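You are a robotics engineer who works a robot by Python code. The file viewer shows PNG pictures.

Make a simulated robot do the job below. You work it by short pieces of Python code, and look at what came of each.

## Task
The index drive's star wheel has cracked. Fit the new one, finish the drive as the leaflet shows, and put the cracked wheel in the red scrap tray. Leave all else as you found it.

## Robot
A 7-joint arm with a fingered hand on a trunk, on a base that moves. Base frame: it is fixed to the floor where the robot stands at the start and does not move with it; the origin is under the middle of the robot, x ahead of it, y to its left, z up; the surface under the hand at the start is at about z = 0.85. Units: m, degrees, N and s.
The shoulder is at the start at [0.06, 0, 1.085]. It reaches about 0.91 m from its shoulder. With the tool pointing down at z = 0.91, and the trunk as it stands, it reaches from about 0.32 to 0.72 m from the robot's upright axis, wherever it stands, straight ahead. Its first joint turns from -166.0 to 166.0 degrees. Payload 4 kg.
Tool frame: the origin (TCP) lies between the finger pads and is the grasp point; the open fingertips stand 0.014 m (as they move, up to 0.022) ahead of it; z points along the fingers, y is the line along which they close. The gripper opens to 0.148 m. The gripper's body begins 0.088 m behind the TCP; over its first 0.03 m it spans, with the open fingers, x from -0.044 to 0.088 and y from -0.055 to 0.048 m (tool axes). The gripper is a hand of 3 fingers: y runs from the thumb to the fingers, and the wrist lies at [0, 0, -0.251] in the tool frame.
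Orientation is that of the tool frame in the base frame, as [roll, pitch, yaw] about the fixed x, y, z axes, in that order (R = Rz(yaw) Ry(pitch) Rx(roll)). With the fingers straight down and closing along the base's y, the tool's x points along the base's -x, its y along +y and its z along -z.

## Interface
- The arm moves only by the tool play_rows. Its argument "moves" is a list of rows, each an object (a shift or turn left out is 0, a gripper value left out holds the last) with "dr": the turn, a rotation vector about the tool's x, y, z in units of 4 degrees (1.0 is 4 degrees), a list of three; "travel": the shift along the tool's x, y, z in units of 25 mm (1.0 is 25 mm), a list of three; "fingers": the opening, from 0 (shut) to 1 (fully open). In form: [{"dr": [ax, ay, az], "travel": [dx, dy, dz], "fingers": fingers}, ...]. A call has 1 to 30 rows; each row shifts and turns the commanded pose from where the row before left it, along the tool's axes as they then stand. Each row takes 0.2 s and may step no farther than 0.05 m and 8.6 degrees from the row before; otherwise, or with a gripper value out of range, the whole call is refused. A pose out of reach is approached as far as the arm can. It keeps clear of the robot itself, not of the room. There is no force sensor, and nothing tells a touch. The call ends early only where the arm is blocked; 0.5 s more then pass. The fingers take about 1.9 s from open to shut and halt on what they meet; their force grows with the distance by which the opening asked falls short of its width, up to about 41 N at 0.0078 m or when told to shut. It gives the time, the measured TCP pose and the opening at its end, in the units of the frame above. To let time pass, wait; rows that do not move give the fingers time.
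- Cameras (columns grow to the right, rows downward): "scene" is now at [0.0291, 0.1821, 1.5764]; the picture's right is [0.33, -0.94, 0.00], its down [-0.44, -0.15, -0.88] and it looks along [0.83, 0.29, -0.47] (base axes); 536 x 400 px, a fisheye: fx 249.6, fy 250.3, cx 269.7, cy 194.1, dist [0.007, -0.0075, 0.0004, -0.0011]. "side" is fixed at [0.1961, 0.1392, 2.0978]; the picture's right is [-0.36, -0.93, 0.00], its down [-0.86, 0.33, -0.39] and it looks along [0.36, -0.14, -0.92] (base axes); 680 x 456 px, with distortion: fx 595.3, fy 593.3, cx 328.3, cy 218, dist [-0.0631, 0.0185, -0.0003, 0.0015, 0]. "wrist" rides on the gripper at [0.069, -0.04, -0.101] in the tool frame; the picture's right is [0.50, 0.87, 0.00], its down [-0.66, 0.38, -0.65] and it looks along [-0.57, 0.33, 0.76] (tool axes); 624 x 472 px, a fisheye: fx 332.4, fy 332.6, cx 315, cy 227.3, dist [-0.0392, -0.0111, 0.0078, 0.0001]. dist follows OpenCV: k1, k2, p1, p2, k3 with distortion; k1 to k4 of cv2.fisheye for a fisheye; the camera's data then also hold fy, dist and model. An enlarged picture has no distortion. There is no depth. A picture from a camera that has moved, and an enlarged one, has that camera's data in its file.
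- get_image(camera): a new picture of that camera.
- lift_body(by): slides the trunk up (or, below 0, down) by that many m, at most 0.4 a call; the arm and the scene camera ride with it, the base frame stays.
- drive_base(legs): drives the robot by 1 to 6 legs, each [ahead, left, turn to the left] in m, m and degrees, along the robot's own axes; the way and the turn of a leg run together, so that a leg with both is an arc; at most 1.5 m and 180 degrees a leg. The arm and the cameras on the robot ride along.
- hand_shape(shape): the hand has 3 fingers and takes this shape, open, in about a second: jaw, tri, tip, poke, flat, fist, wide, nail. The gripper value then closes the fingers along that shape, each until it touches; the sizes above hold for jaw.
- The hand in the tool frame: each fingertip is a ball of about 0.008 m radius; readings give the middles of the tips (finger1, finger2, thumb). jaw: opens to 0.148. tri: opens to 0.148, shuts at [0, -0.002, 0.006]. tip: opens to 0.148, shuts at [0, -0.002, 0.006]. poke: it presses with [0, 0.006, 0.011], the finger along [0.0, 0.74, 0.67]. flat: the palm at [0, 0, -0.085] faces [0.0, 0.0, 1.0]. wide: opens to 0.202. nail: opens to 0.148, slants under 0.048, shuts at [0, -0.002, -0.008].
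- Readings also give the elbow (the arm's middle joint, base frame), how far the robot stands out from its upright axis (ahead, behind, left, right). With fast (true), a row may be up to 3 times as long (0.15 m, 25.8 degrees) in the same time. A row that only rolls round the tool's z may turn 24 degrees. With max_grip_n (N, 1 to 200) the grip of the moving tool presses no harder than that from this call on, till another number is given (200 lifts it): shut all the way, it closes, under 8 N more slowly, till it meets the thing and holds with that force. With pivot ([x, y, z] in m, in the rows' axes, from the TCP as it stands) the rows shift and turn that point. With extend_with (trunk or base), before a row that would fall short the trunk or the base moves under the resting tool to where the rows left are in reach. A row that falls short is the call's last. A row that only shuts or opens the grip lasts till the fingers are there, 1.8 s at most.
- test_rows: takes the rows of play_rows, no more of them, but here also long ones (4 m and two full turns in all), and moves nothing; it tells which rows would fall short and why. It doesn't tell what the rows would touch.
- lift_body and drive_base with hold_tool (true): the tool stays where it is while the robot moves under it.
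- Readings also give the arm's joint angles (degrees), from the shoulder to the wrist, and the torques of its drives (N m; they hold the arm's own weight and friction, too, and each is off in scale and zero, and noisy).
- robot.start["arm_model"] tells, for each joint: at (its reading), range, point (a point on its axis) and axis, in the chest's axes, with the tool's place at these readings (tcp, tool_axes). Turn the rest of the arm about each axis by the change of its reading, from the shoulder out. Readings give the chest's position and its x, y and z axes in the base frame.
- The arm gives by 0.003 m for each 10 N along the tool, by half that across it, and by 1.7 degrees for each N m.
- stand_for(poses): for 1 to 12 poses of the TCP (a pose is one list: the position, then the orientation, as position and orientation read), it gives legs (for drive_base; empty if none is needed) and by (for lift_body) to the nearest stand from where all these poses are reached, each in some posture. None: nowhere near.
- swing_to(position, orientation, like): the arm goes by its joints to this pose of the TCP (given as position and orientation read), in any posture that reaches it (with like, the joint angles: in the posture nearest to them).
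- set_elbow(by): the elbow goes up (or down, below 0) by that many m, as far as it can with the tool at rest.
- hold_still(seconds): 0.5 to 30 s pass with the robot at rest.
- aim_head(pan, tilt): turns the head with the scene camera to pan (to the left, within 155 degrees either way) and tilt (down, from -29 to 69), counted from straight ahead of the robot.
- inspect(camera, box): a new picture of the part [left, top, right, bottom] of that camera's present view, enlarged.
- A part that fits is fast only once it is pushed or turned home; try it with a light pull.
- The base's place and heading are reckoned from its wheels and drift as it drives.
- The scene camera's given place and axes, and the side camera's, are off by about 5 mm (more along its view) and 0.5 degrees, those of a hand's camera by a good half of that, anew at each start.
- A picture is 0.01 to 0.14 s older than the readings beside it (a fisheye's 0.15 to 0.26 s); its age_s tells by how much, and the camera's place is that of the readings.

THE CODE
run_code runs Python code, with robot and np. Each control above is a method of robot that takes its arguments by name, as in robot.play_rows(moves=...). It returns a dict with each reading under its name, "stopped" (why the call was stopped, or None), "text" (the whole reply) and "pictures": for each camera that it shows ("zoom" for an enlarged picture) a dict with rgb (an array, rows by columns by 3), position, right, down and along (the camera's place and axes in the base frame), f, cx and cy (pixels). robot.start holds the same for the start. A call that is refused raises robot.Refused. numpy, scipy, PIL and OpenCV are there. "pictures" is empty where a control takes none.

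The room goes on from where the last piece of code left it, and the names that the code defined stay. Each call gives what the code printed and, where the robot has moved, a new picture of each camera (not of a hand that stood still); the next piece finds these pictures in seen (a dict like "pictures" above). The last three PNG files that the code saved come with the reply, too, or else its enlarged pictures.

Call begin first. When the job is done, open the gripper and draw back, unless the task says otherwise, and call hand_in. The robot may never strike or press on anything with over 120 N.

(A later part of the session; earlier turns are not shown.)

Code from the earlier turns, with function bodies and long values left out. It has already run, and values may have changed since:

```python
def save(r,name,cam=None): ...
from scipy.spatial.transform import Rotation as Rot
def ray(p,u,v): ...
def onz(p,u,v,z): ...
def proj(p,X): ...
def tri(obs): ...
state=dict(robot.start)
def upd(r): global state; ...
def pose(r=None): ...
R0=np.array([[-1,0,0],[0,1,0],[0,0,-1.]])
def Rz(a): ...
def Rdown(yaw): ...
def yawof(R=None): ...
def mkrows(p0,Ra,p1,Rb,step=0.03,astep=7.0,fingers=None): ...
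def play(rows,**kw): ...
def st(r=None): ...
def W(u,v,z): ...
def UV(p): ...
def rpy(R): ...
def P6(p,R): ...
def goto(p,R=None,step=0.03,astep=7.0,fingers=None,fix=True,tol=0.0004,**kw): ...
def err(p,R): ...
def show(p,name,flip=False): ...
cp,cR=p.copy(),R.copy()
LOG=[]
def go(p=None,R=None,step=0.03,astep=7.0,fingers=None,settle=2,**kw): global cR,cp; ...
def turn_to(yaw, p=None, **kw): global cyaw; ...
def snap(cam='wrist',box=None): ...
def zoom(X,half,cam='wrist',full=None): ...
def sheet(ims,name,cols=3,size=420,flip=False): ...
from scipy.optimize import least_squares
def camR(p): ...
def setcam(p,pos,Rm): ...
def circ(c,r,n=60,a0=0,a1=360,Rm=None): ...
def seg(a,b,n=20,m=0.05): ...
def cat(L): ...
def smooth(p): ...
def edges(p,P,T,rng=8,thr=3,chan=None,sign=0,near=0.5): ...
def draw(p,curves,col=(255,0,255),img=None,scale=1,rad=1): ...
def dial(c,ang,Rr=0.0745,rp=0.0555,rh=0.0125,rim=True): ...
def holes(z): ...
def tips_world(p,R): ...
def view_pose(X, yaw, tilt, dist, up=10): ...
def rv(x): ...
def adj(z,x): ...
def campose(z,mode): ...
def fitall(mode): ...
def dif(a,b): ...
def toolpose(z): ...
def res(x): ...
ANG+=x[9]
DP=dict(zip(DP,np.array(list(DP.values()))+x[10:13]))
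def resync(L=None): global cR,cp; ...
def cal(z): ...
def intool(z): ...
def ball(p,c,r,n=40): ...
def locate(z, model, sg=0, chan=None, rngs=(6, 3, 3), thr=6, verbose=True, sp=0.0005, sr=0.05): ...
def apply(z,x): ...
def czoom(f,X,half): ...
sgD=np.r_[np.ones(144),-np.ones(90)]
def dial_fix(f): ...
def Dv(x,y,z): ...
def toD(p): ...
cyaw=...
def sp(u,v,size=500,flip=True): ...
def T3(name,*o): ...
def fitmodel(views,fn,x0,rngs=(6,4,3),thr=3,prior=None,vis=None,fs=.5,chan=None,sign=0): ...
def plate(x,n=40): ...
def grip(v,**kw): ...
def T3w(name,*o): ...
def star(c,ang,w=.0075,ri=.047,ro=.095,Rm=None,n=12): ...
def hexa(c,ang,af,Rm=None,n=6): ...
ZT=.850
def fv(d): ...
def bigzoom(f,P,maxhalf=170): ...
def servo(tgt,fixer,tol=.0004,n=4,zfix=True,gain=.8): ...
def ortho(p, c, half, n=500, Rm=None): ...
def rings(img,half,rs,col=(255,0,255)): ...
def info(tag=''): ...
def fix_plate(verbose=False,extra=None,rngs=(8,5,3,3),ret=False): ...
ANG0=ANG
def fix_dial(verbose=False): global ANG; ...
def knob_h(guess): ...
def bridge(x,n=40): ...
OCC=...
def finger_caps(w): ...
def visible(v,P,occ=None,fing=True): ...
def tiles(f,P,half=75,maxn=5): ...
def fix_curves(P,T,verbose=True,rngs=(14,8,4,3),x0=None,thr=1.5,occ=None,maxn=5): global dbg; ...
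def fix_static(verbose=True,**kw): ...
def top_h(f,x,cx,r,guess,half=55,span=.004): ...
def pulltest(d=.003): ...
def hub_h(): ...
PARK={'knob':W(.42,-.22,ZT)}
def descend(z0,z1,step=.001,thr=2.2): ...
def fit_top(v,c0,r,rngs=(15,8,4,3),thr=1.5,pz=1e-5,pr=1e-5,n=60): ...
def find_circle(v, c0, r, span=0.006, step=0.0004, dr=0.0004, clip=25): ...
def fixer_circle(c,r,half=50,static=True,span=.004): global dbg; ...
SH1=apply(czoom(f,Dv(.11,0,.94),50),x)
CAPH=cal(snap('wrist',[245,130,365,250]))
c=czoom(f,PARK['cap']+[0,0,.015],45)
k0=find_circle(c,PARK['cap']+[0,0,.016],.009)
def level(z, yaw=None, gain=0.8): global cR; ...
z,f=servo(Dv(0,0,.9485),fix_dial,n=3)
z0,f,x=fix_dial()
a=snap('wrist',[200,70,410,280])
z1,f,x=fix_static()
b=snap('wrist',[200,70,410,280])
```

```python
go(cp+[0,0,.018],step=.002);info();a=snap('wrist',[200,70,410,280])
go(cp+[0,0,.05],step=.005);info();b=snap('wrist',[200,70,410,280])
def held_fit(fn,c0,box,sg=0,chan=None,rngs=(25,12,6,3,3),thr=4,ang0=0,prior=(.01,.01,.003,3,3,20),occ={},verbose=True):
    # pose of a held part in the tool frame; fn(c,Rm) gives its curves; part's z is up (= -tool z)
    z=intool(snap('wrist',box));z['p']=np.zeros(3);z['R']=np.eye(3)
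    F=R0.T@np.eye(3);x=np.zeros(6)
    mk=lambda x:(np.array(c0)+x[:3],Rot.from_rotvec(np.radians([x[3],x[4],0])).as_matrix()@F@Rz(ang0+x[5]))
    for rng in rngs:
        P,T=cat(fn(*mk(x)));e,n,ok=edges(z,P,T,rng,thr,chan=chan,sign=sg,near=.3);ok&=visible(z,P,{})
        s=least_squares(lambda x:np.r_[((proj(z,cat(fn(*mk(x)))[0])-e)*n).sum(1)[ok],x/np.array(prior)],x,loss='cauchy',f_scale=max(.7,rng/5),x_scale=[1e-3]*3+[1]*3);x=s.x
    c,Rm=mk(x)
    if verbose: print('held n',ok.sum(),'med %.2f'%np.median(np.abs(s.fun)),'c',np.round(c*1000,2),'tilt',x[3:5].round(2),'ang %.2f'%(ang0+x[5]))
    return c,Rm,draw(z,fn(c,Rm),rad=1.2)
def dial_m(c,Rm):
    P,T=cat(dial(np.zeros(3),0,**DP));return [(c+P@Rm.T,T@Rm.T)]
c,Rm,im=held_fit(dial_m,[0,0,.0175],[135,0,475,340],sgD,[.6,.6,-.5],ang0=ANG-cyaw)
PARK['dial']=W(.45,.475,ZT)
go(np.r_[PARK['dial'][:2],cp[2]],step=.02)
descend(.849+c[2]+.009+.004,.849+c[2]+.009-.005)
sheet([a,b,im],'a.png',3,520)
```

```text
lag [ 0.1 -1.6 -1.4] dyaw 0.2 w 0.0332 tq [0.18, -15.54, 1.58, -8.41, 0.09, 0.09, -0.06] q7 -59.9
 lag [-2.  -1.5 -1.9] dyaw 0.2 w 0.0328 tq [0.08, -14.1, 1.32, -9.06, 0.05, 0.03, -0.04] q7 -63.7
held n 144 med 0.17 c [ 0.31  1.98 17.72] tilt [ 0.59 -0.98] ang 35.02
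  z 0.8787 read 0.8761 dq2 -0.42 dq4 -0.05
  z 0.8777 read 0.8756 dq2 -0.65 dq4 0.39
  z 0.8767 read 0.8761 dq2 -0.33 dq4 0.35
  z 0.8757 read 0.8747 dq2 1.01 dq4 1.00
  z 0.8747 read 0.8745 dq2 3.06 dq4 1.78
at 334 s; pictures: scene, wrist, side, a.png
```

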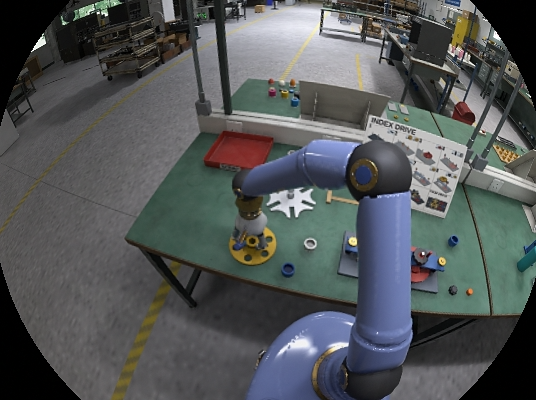

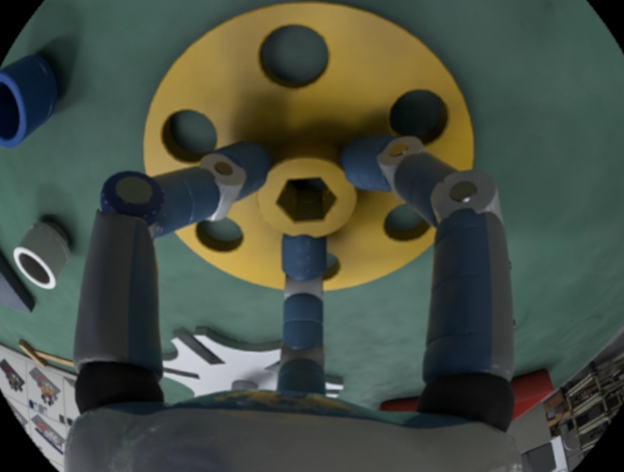

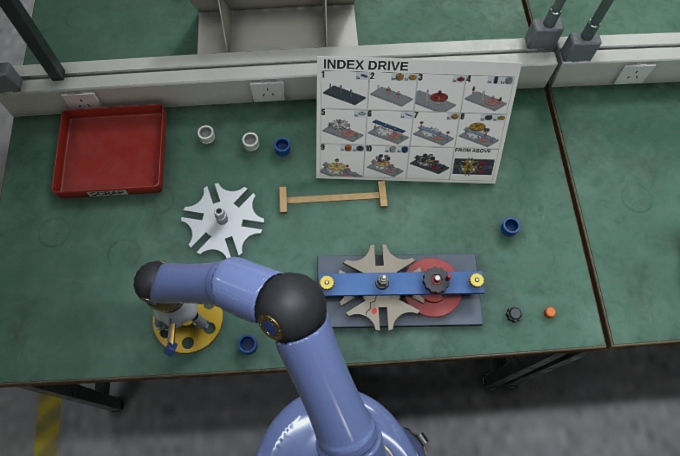

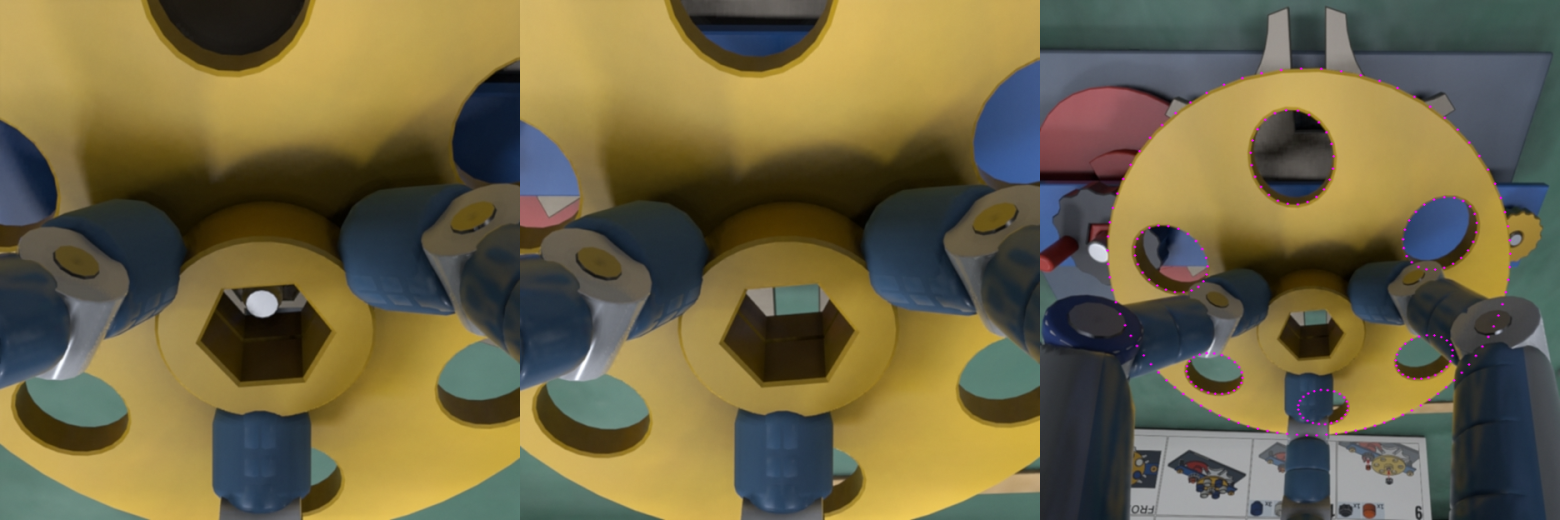

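```python
grip(fv(.058));go(cp+[0,0,.03],step=.005);go(cp+[0,0,.10]);LOG.clear()
del OCC['dial'],OCC['dial2']
turn_to(-50,Dv(.05,-.02,1.02));grip(fv(.08))
z,f,x=fix_static();print(x[:3]*1000,np.degrees(x[3:]))
OS=apply(czoom(f,Dv(0,0,.9),130),x);sheet(dbg,'b.png',3,480)
turn_to(-80,Dv(.11,0,1.0));z,f,x=fix_static();HW0=apply(czoom(f,Dv(.11,0,.93),65),x)
sheet([OS,rings(ortho(HW0,Dv(.1096,0,.9343),.035,624),.035,[.0255,.028])],'a.png',2,624)
```

```text
fix n 162 med 0.49 inl 0.96 [-0.9448  0.5704  0.6391] [-0.3978  0.0012 -0.0857]
  fix n 186 med 0.40 inl 0.99
at 345 s; pictures: scene, wrist, side, b.png, a.png
```

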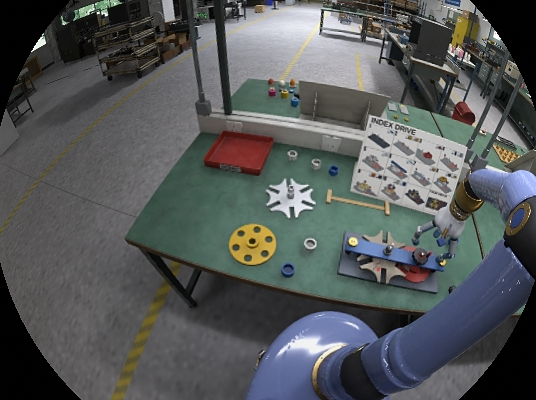

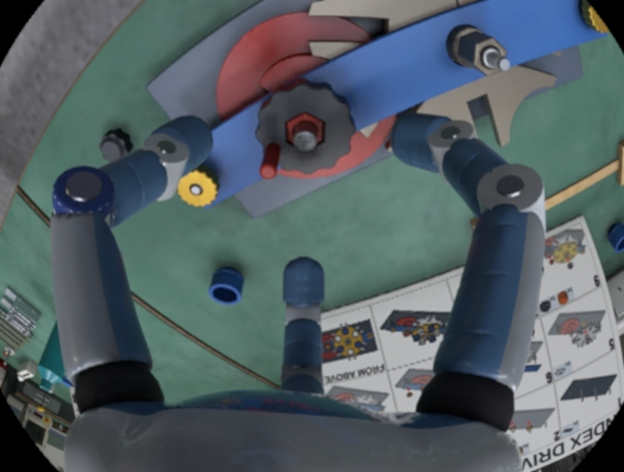

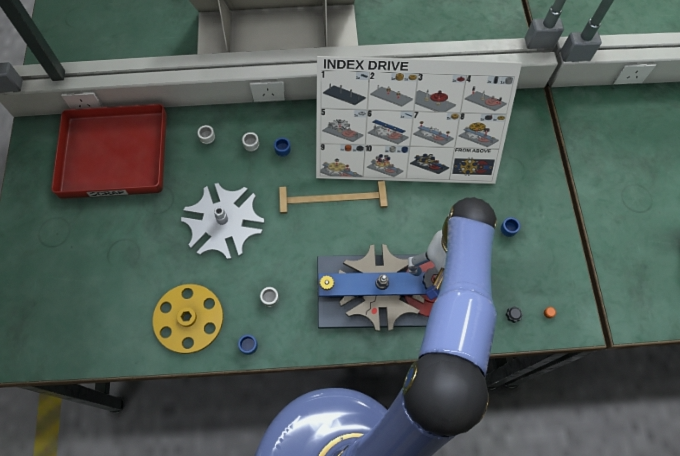

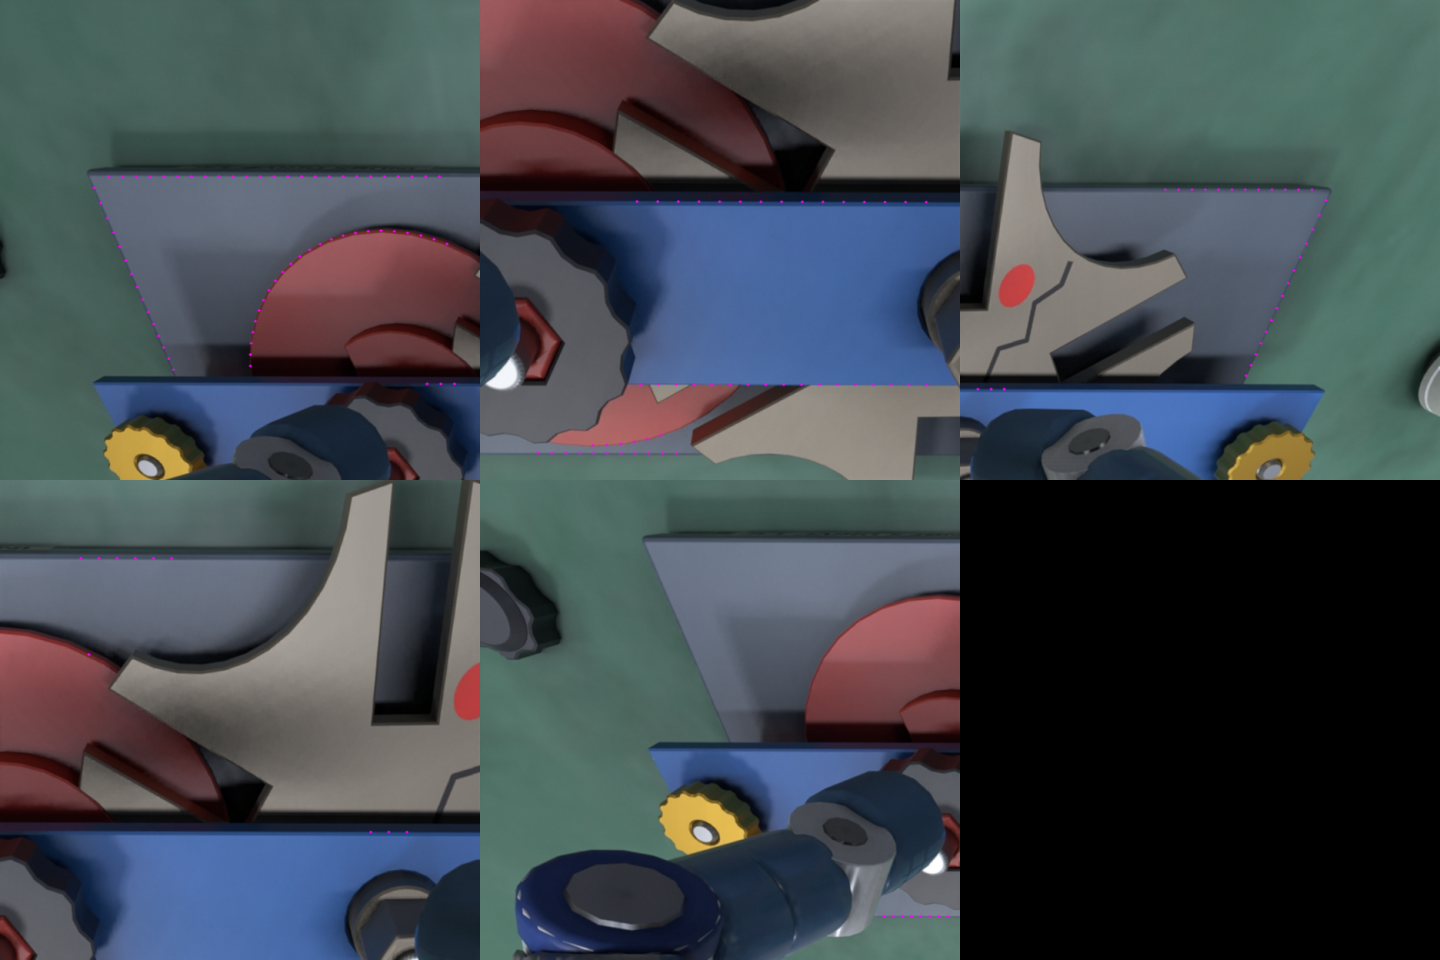

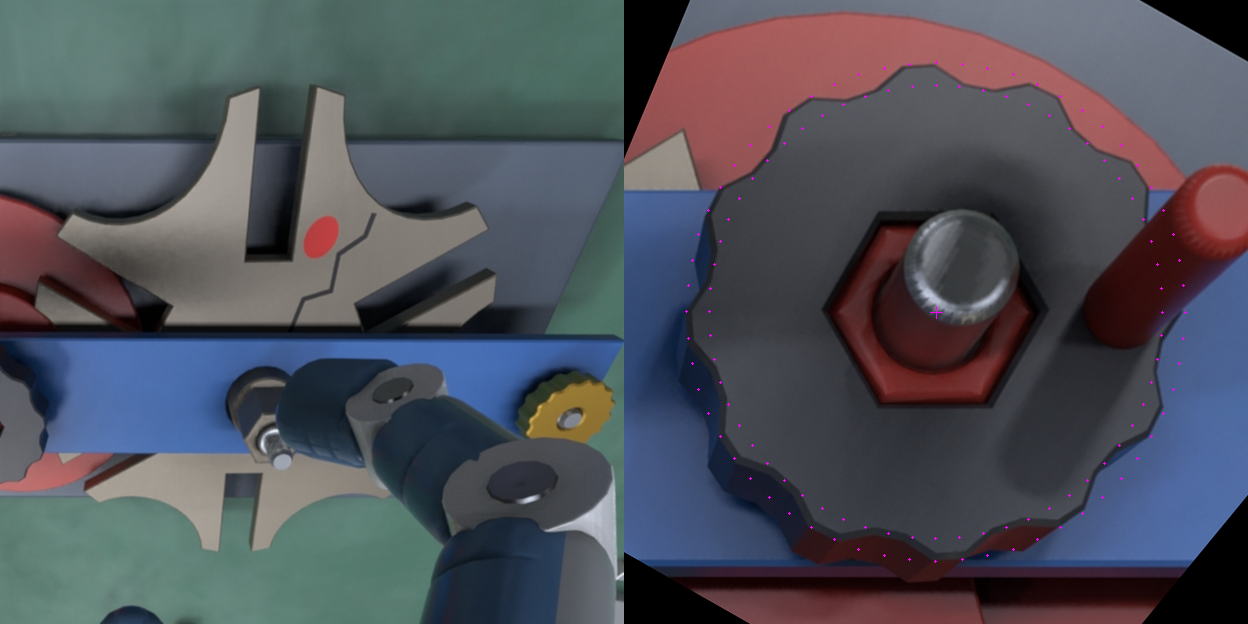

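```python
turn_to(-63,Dv(.11,0,.99));z,f,x=fix_static();HW1=apply(czoom(f,Dv(.11,0,.94),50),x)
c0=find_circle(SH1,Dv(.1096,0,.948),.0045,.004,.0003,.0003)
sh=fitmodel([SH1,HW0,HW1],lambda x:[circ(Dv(x[0],x[1],x[2]),x[3],40)],list(toD(c0))+[.0045],(10,5,3),thr=4,prior=[.001,.001,.01,.001])
for v in (SH1,HW0,HW1):
    print([toD(find_circle(v,Dv(.1096,0,zz),sh[3],.004,.0002,.0003)) for zz in (.947,.949)])
sheet([draw(v,[circ(Dv(*sh[:3]),sh[3],40)]) for v in (SH1,HW0,HW1)],'a.png',3,520)
```

```text
fix n 183 med 0.19 inl 0.99 fit n 89 med 0.52 inl 0.65 [ 0.1094 -0.      0.9474  0.0047]
[array([0.11  , 0.0004, 0.947 ]), array([ 0.1096, -0.0004,  0.949 ])]
[array([0.11  , 0.0006, 0.947 ]), array([ 0.1094, -0.0004,  0.949 ])]
[array([0.1096, 0.0002, 0.947 ]), array([ 0.1094, -0.0006,  0.949 ])]
at 346 s; pictures: scene, wrist, side, a.png
```

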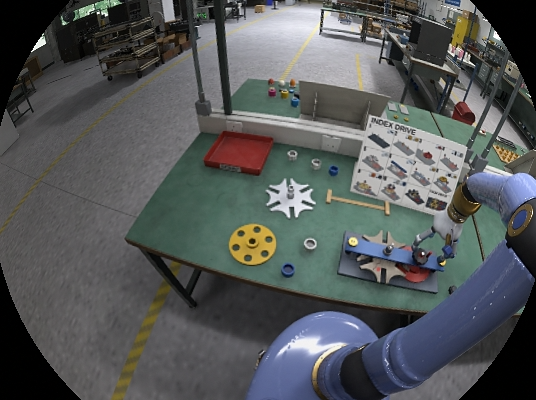

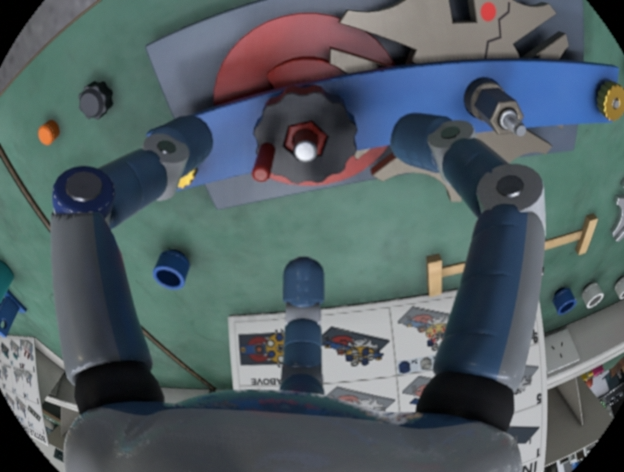

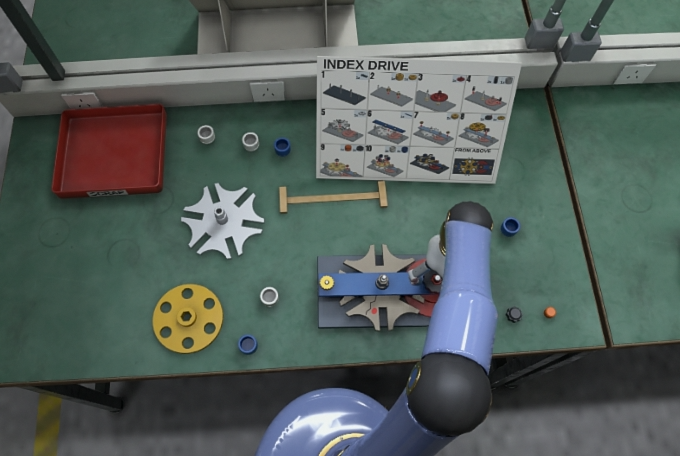

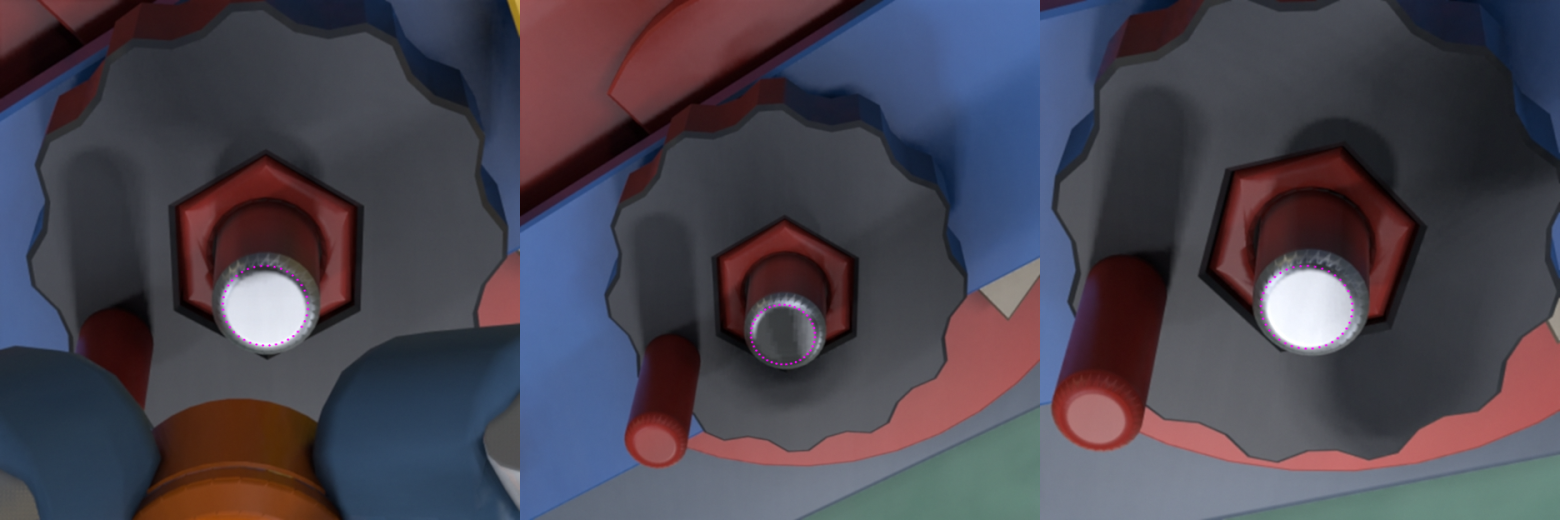

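```python
SHT=Dv(.1096,0,.9478);fsh=fixer_circle(SHT,.0046,40,static=False)
grip(fv(.072));go(Dv(.1096,0,.955),step=.008);servo(Dv(.1096,0,.955),fsh,n=2,zfix=False,tol=.0006)
go(cp-[0,0,.018],step=.004);z,f=servo(Dv(.1096,0,.9365),fsh,n=2,tol=.0006);info()
grip(0,max_grip_n=15);info('gripped');print(state['fingertips']);a=cal(snap('wrist',[200,70,410,280]));print(toD(a['p']))
go(cp+[0,0,.008],step=.001);info();b=snap('wrist',[200,70,410,280])
sheet([a,b],'a.png',2,624)
```

```text
servo e [ 0.06 -0.99  0.  ] tilt [ 0.03 -0.28] corr [-0.7  0.7  0. ] [0. 0. 0.]
 servo e [0.59 0.65 0.  ] tilt [ 0.03 -0.29] corr [-1.4 -0.6  0. ] [0. 0. 0.]
 servo e [-1.96  0.14  0.  ] tilt [ 0.08 -0.32] corr [-0.4 -0.1  0. ] [0. 0. 0.]
 servo e [-1.33 -0.41 -0.09] tilt [ 0.11 -0.26] corr [-1.2 -0.5  0. ] [0. 0. 0.]
 servo e [-0.2   0.21 -0.41] tilt [ 0.05 -0.32] corr [-0.7  1.5  0. ] [0. 0. 0.]
 lag [ 1.8 -1.5 -0.4] dyaw 0.1 w 0.0713 tq [0.24, -17.93, 1.68, -6.53, 0.07, 0.04, -0.07] q7 -59.9
gripped lag [ 1.8 -1.6 -0.5] dyaw 0.1 w 0.0516 tq [0.12, -17.96, 1.78, -6.62, 0.12, 0.01, -0.06] q7 -59.9
[[0.0292, 0.0169, 0.005], [-0.0285, 0.0155, 0.0051], [0.0009, -0.0319, 0.0046]]
[0.111  0.0014 0.9368]
 lag [ 0.8  0.2 -0.6] dyaw 0.0 w 0.0516 tq [0.16, -17.25, 1.56, -6.7, 0.07, 0.07, -0.06] q7 -60.5
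at 356 s; pictures: scene, wrist, side, a.png
```

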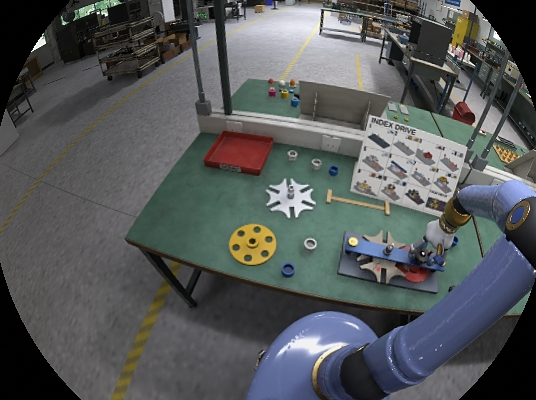

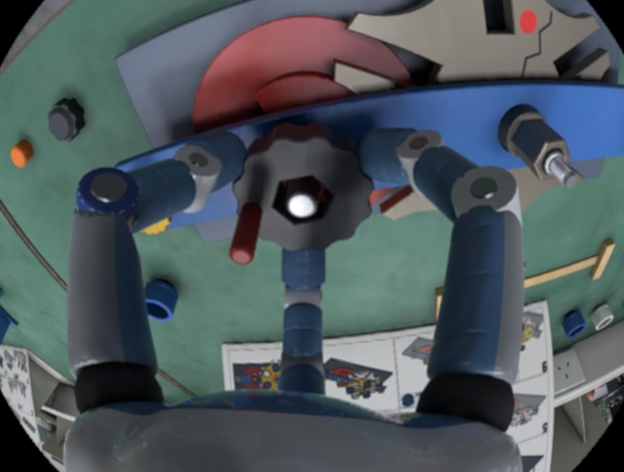

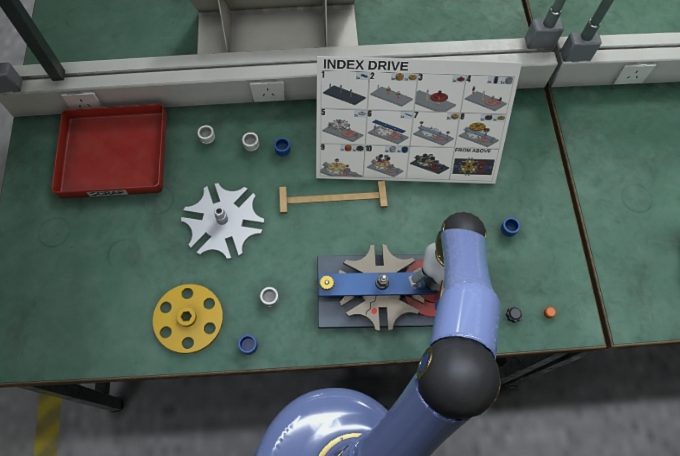

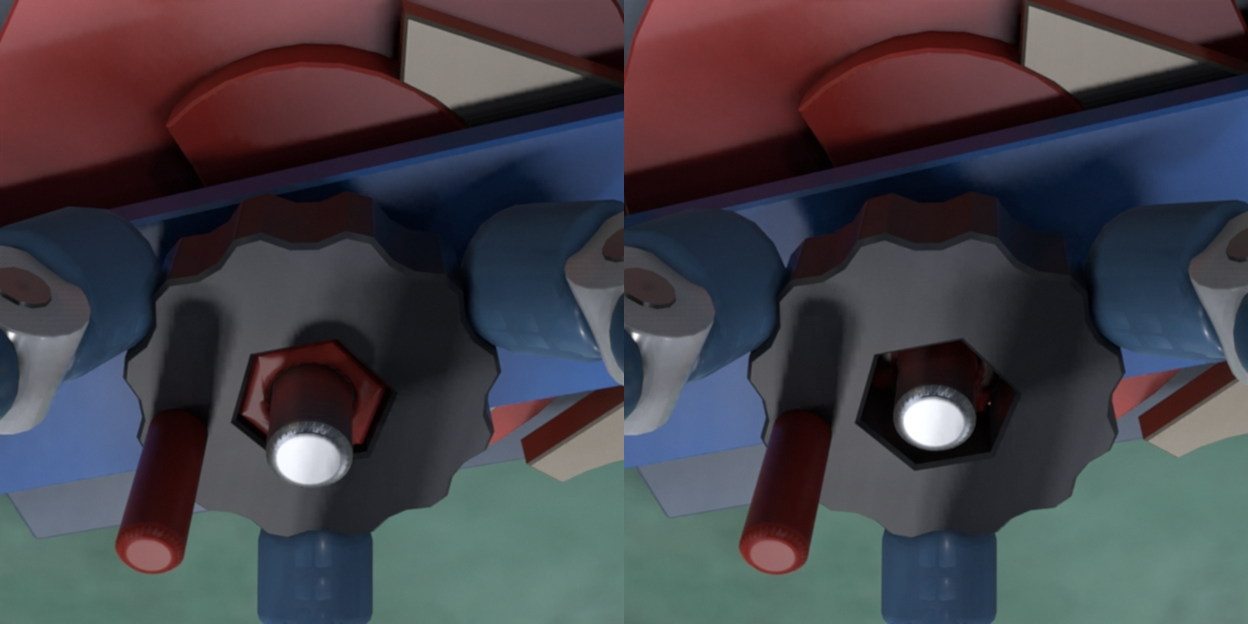

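```python
go(cp+[0,0,.024],step=.003);go(cp+[0,0,.045],step=.01);HWH=snap('wrist',[200,70,410,280])
del OCC['hw'],OCC['hw2']
go(np.r_[PARK['dial'][:2],cp[2]]);go(cp-[0,0,.06])
def fit_dial_world(c0,ang0):
    f=cal(snap());z=bigzoom(f,cat(dial(c0,ang0,**DP))[0]);z['w']=state['grip_width']
    x=fitmodel([z],lambda x:dial(np.array(x[:3]),x[3],**DP),list(c0)+[ang0],(20,10,5,3),thr=6,prior=[.01,.01,.002,10],vis=lambda v,P:visible(v,P,{}),chan=[.6,.6,-.5],sign=sgD,fs=1)
    return x,draw(z,dial(x[:3],x[3],**DP)),z
xd,im,z=fit_dial_world(PARK['dial']+[0.001,.002,.007],-15);print(UV(xd[:3]),(xd[:3]-z['p'])*1000)
PARK['dial']=np.r_[xd[:2],ZT];DIALANG=xd[3]
go(cp+np.r_[(xd[:2]-z['p'][:2]),0])
ok=descend(.889,.881);print(ok)
sheet([im,snap('wrist',[200,70,410,280])],'a.png',2,624)
```

```text
fit n 124 med 0.20 inl 0.99 [  0.5746   0.3206   0.8563 -15.6046]
[0.4524 0.4778 0.8563] [  4.1838   2.9698 -95.0767]
  z 0.8880 read 0.8874 dq2 1.09 dq4 0.48
  z 0.8870 read 0.8880 dq2 2.61 dq4 2.14
True
at 370 s; pictures: scene, wrist, side, a.png
```

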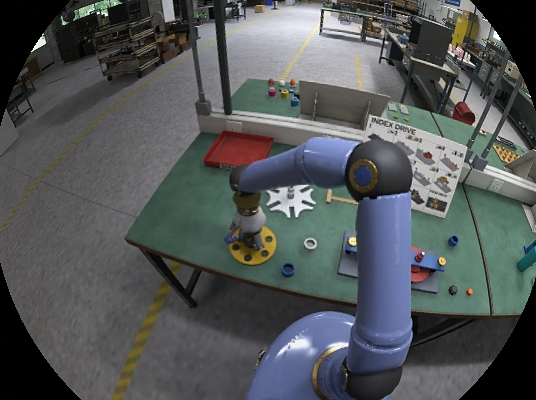

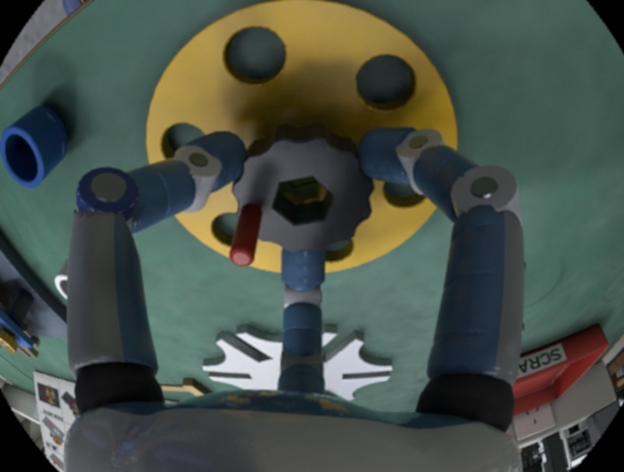

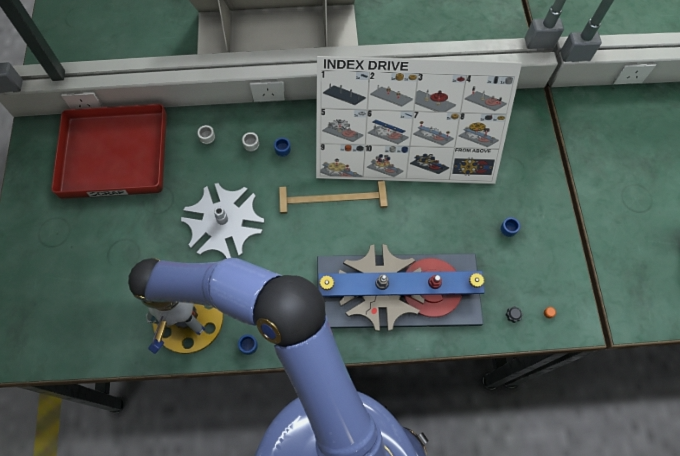

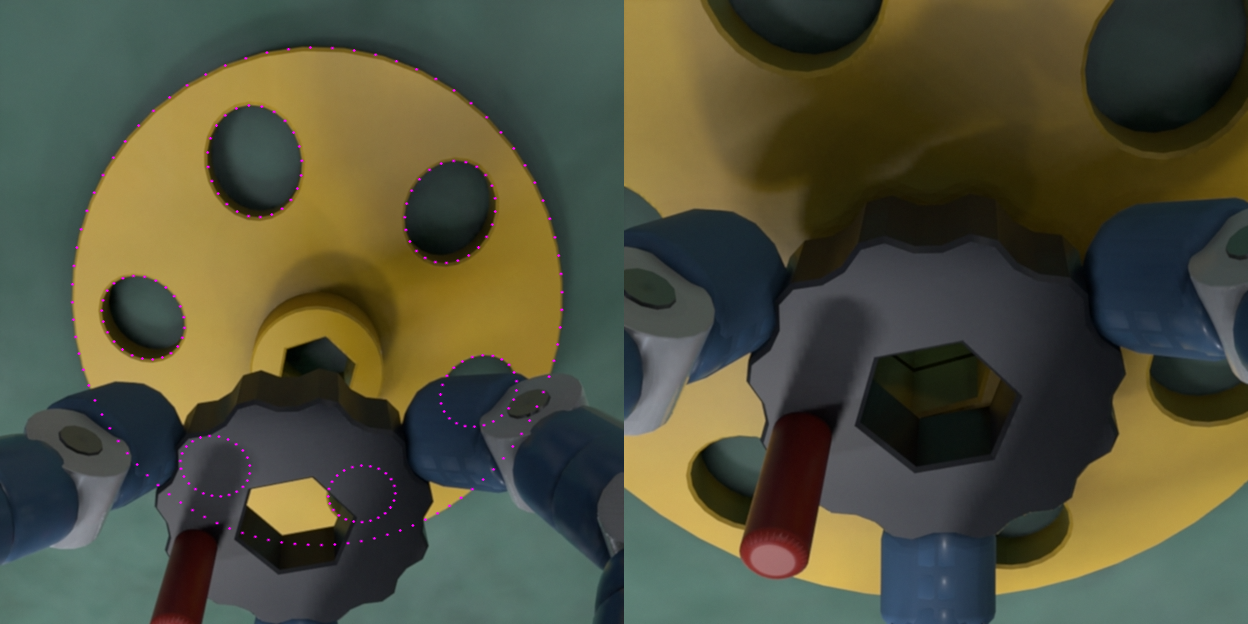

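```python
HWPOSE=(cal(snap())['p'],cyaw);grip(fv(.072));a=snap('wrist',[200,70,410,280])
go(cp+[0,0,.04],step=.005);go(cp+[0,0,.08]);LOG.clear()
N1=Dv(-.1148,0,.9286);N2=Dv(.1945,0,.9286)
grip(fv(.05));turn_to(-50,Dv(-.115,0,1.0));NA=[]
for yaw in (-50,-140,-230):
    turn_to(yaw,Dv(-.115,0,.975),astep=8.5);z,f,x=fix_static();NA.append(apply(czoom(f,N1,45),x))
resync()
s1=fitmodel(NA,lambda x:[circ(Dv(x[0],x[1],x[2]),x[3],40)],[-.115,0,.9286,.003],(15,8,4,3),thr=4,prior=[.002,.002,.01,.001])
cs=[circ(Dv(*s1[:3]),s1[3],40),circ(Dv(s1[0],s1[1],.927),.016),circ(Dv(s1[0],s1[1],.917),.016)]
sheet([draw(v,cs) for v in NA]+[rings(ortho(v,Dv(s1[0],s1[1],.927),.022),.022,[.0145,.016]) for v in NA[:2]]+[a],'a.png',3,500)
```

```text
fix n 140 med 0.20 inl 0.99   fix n 178 med 0.31 inl 0.97   fix n 150 med 0.26 inl 0.97 resync 4 [-0.6284 -0.5056 -0.6499] [-0.0986 -0.3107 -0.1249]
fit n 92 med 0.42 inl 0.87 [-0.1146  0.0001  0.9287  0.003 ]
at 385 s; pictures: scene, wrist, side, a.png
```

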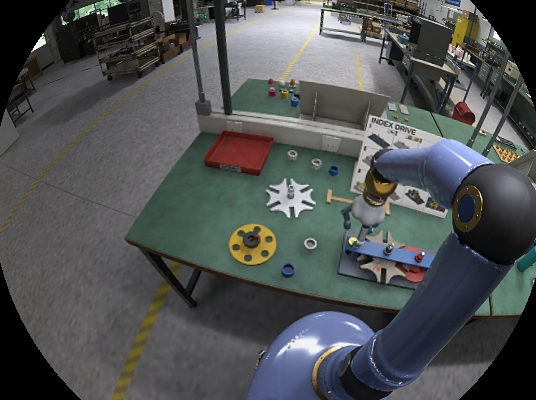

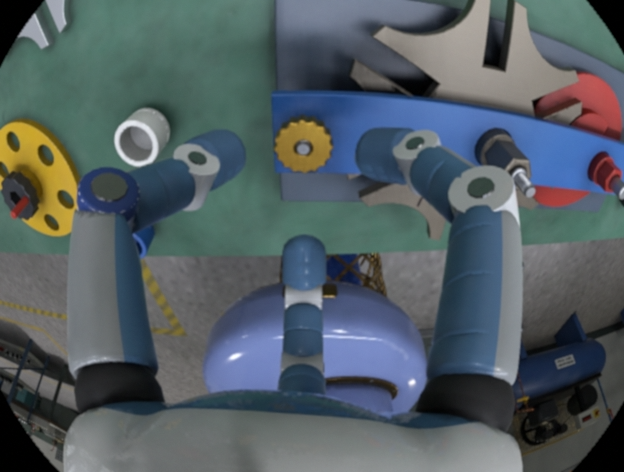

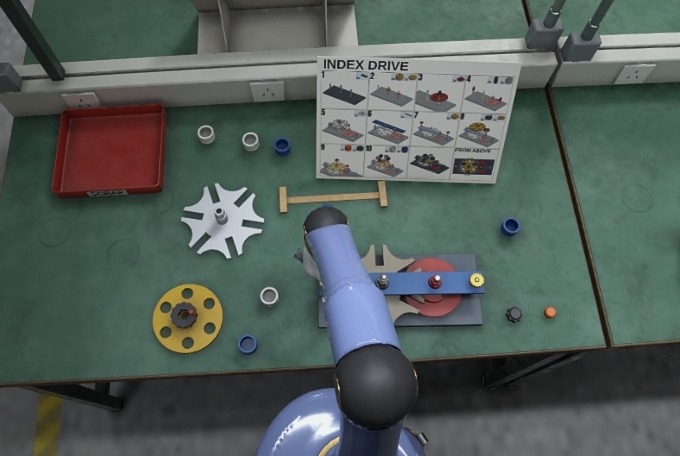

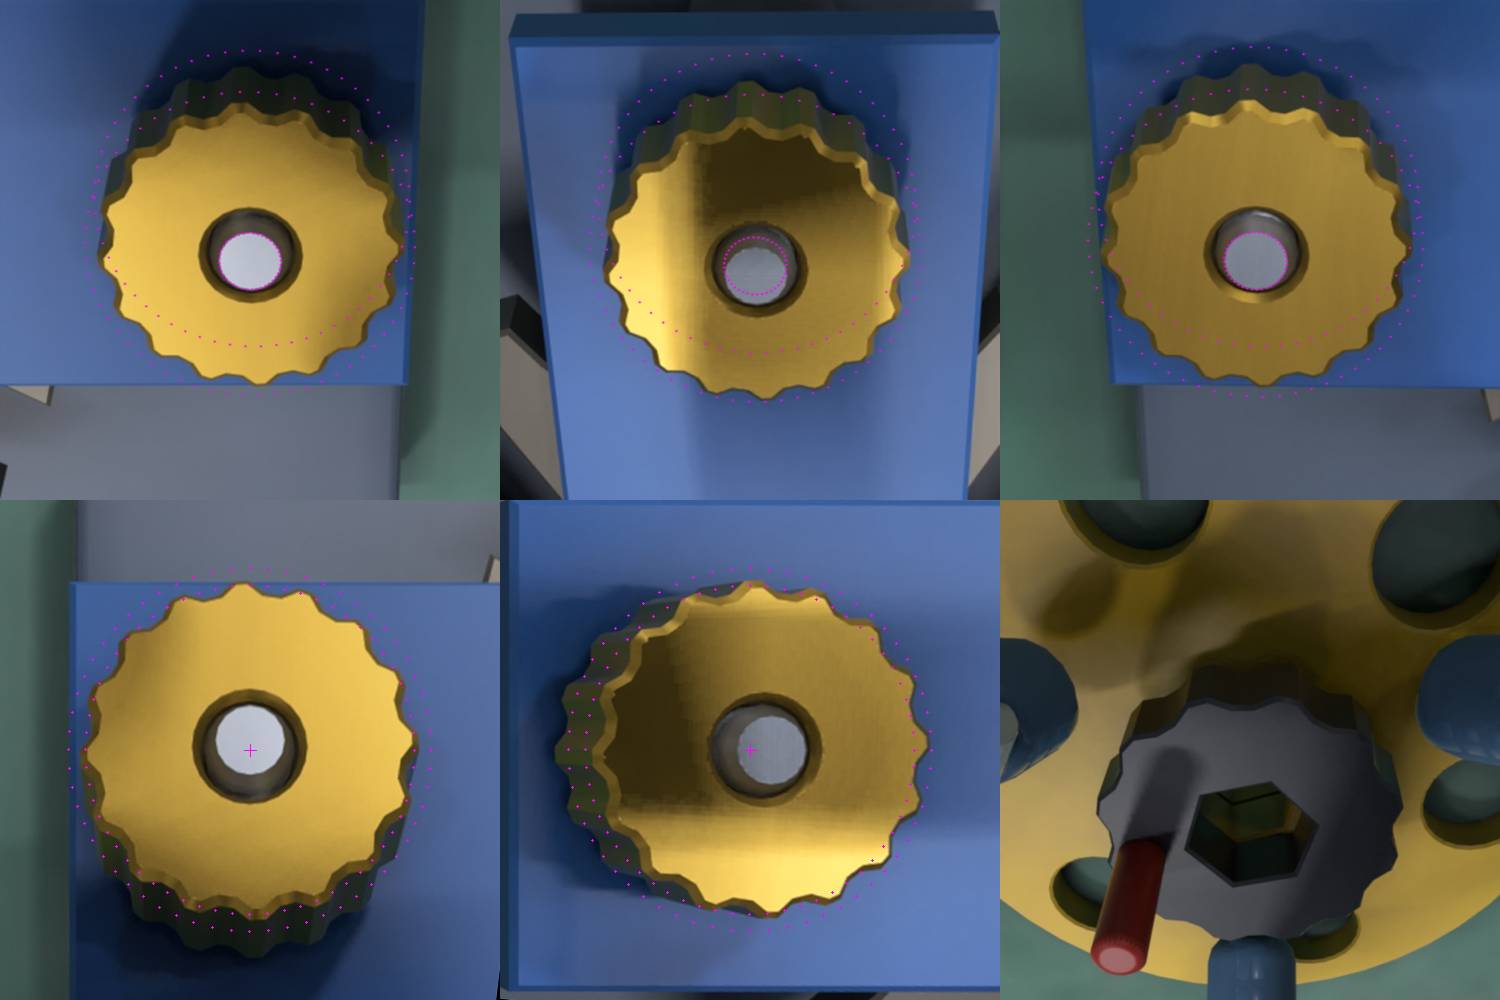

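```python
N1=Dv(-.1147,0,.9287);NUT0=.9277
def fnut(N,h): return fixer_circle(np.r_[N[:2],h],.005,35,static=False,span=.004)
grip(fv(.044));turn_to(-250,np.r_[N1[:2],.95])
servo(np.r_[N1[:2],.95],fnut(N1,NUT0),n=1,zfix=False)
go(cp-[0,0,.0185],step=.004);z,f=servo(np.r_[N1[:2],.931],fnut(N1,NUT0),n=2,tol=.0007);im=dbg[0];info()
grip(0,max_grip_n=22);info('gripped');print(state['fingertips'])
def breakloose(n=5,d=12):
    for i in range(n):
        turn_to(cyaw+d,astep=4);info();print('    ',state['fingertips'])
        if i>=1 and state['joint torques'][6]>-.2: break
breakloose()
sheet([im,snap('wrist',[220,90,390,260])],'a.png',2,624)
```

```text
servo e [-1.51 -0.48  0.  ] tilt [-0.09 -0.01] corr [ 0.3 -0.9  0. ] [0. 0. 0.]
 servo e [-0.87  0.36  0.  ] tilt [-0.09 -0.1 ] corr [ 1.  -0.8  0. ] [0. 0. 0.]
 servo e [ 0.08 -0.04  0.73] tilt [-0.14 -0.  ] corr [ 1.8 -0.   0. ] [0. 0. 0.]
 lag [-0.5 -0.  -1.4] dyaw 0.2 w 0.0425 tq [0.27, -16.92, 0.86, -6.11, 0.08, -0.04, -0.05] q7 152.2
gripped lag [ 1.4  0.9 -0.9] dyaw 0.2 w 0.0241 tq [0.42, -16.51, 0.73, -5.22, 0.04, 0.6, -0.08] q7 152.2
[[0.0171, 0.0095, 0.0049], [-0.0177, 0.0107, 0.0065], [-0.0002, -0.0195, 0.0052]]
 lag [ 1.4  1.1 -0.9] dyaw 0.1 w 0.024 tq [-0.17, -16.77, 2.06, -4.8, 0.38, 1.1, -0.1] q7 141.0
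     [[0.0171, 0.0095, 0.0049], [-0.0173, 0.0096, 0.0057], [-0.0002, -0.0195, 0.0052]]
 lag [ 1.2  0.9 -0.6] dyaw -0.1 w 0.024 tq [0.54, -18.2, 0.92, -5.94, 0.05, 1.0, -0.12] q7 129.6
     [[0.0171, 0.0089, 0.0053], [-0.0173, 0.0096, 0.0057], [-0.0002, -0.0195, 0.0052]]
at 393 s; pictures: scene, wrist, side, a.png
```

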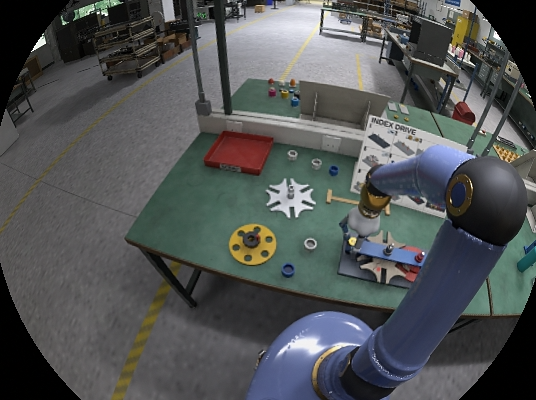

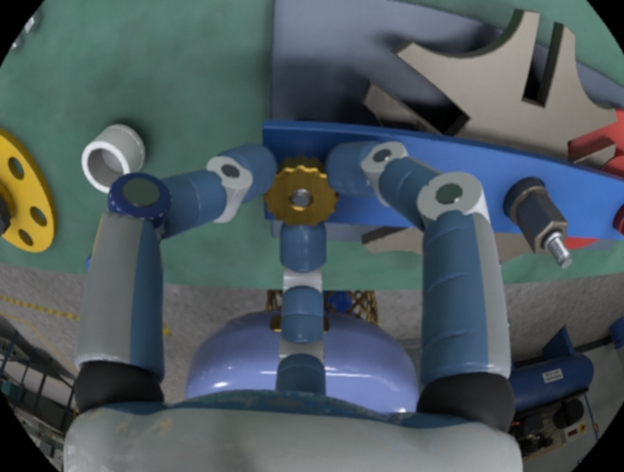

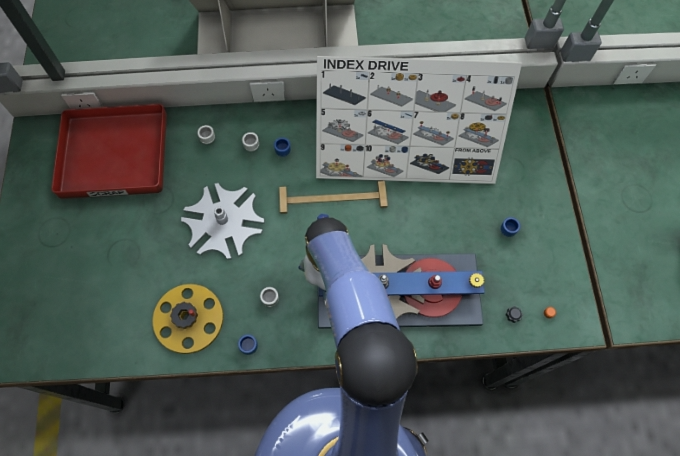

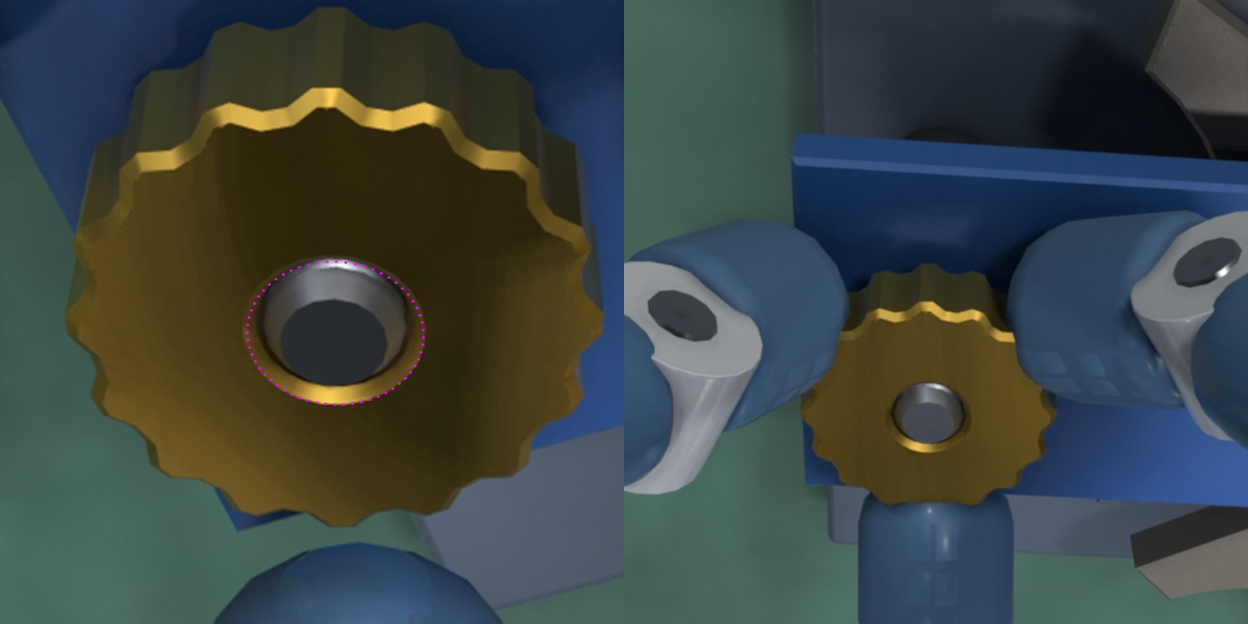

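```python
PITCH=.00125
def unscrew(N,h,strokes,first_done=0,test_from=3):
    ims=[]
    for i in range(strokes):
        grip(fv(.044));turn_to(-250,astep=8.5)
        z,f,x=fnut(N,h)();ims.append(dbg[0]);e=np.r_[N[:2],h+.004]-z['p'];print(i,'e',np.round(e*1000,1))
        if np.linalg.norm(e)>.001: go(cp+.7*e)
        grip(0,max_grip_n=10);info(' gripped')
        turn_to(30,cp+[0,0,PITCH*280/360],astep=8);h+=PITCH*280/360;info(' turned')
        if i>=test_from:
            t0=np.array(state['joint torques']);a,b=pulltest(.005);dt=np.array(state['joint torques'])-t0
            if dt[1]+dt[3]>-4.5: ims+=[a,b];print('free?');break
            go(cp-[0,0,.005],step=.001)
    return h,ims
h,ims=unscrew(N1,NUT0+.0001,7)
sheet(ims,'a.png',4,380)
```

```text
0 e [-0.   0.1  0.1]
 gripped lag [ 1.5  0.7 -0.1] dyaw 0.0 w 0.0264 tq [0.22, -16.12, 0.82, -6.83, 0.11, -0.01, -0.08] q7 151.4
 turned lag [ 0.5  1.3 -0.3] dyaw 0.3 w 0.028 tq [0.26, -15.41, 4.16, -4.91, 0.1, 0.08, -0.06] q7 -91.1
1 e [ 0.9 -0.9  0.9]
 gripped lag [ 0.   0.9 -0.5] dyaw -0.1 w 0.0275 tq [0.18, -16.39, 0.98, -6.61, 0.11, -0.27, -0.08] q7 152.7
 turned lag [-0.7  0.  -1.1] dyaw 0.0 w 0.0277 tq [0.45, -15.34, 4.52, -4.57, 0.15, 0.17, -0.06] q7 -91.5
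2 e [ 0.6 -0.6  1.8]
 gripped lag [-0.9  1.8 -2.1] dyaw 0.0 w 0.0274 tq [0.11, -16.37, 0.89, -6.78, 0.11, -0.18, -0.07] q7 151.3
 turned lag [-0.5  2.2 -2.6] dyaw 0.3 w 0.0273 tq [1.04, -15.47, 3.77, -6.37, -0.43, 0.03, -0.09] q7 -92.6
3 e [-0.3  0.4  1.7]
 gripped lag [-0.3  2.1 -2.7] dyaw 0.0 w 0.0262 tq [0.3, -16.61, 0.64, -6.66, 0.03, 0.0, -0.06] q7 151.6
 turned lag [-0.4  1.4 -3.3] dyaw 0.1 w 0.0265 tq [0.75, -14.12, 3.67, -4.22, 0.02, 0.35, -0.09] q7 -92.8
  pull rise 0.4 dtq [ 0.02 -3.4   1.58 -4.2  -0.39 -0.28  0.01]
4 e [-0.1 -0.2  0.1]
 gripped lag [-0.7  1.2 -3.2] dyaw 0.0 w 0.0249 tq [0.25, -16.14, 0.56, -6.49, 0.0, -0.14, -0.06] q7 151.4
 turned lag [ 0.6  2.  -4.9] dyaw 0.0 w 0.0257 tq [-0.13, -13.78, 4.33, -4.11, 0.26, -0.25, -0.09] q7 -92.6
  pull rise 2.0 dtq [ 0.52 -3.56  1.44 -3.92 -0.33  0.33  0.02]
5 e [-0.6  0.3  1.3]
 gripped lag [ 0.8  0.1 -4.8] dyaw -0.2 w 0.0255 tq [0.09, -15.57, 0.72, -6.06, 0.11, 0.35, -0.06] q7 151.1
 turned lag [-0.7 -0.1 -6.5] dyaw -0.2 w 0.0254 tq [0.22, -15.07, 4.12, -5.3, 0.06, -0.03, -0.03] q7 -93.7
  pull rise 5.6 dtq [-0.02  0.54  0.48 -0.6   0.02 -0.11 -0.04]
free?
at 511 s; pictures: scene, wrist, side, a.png
```

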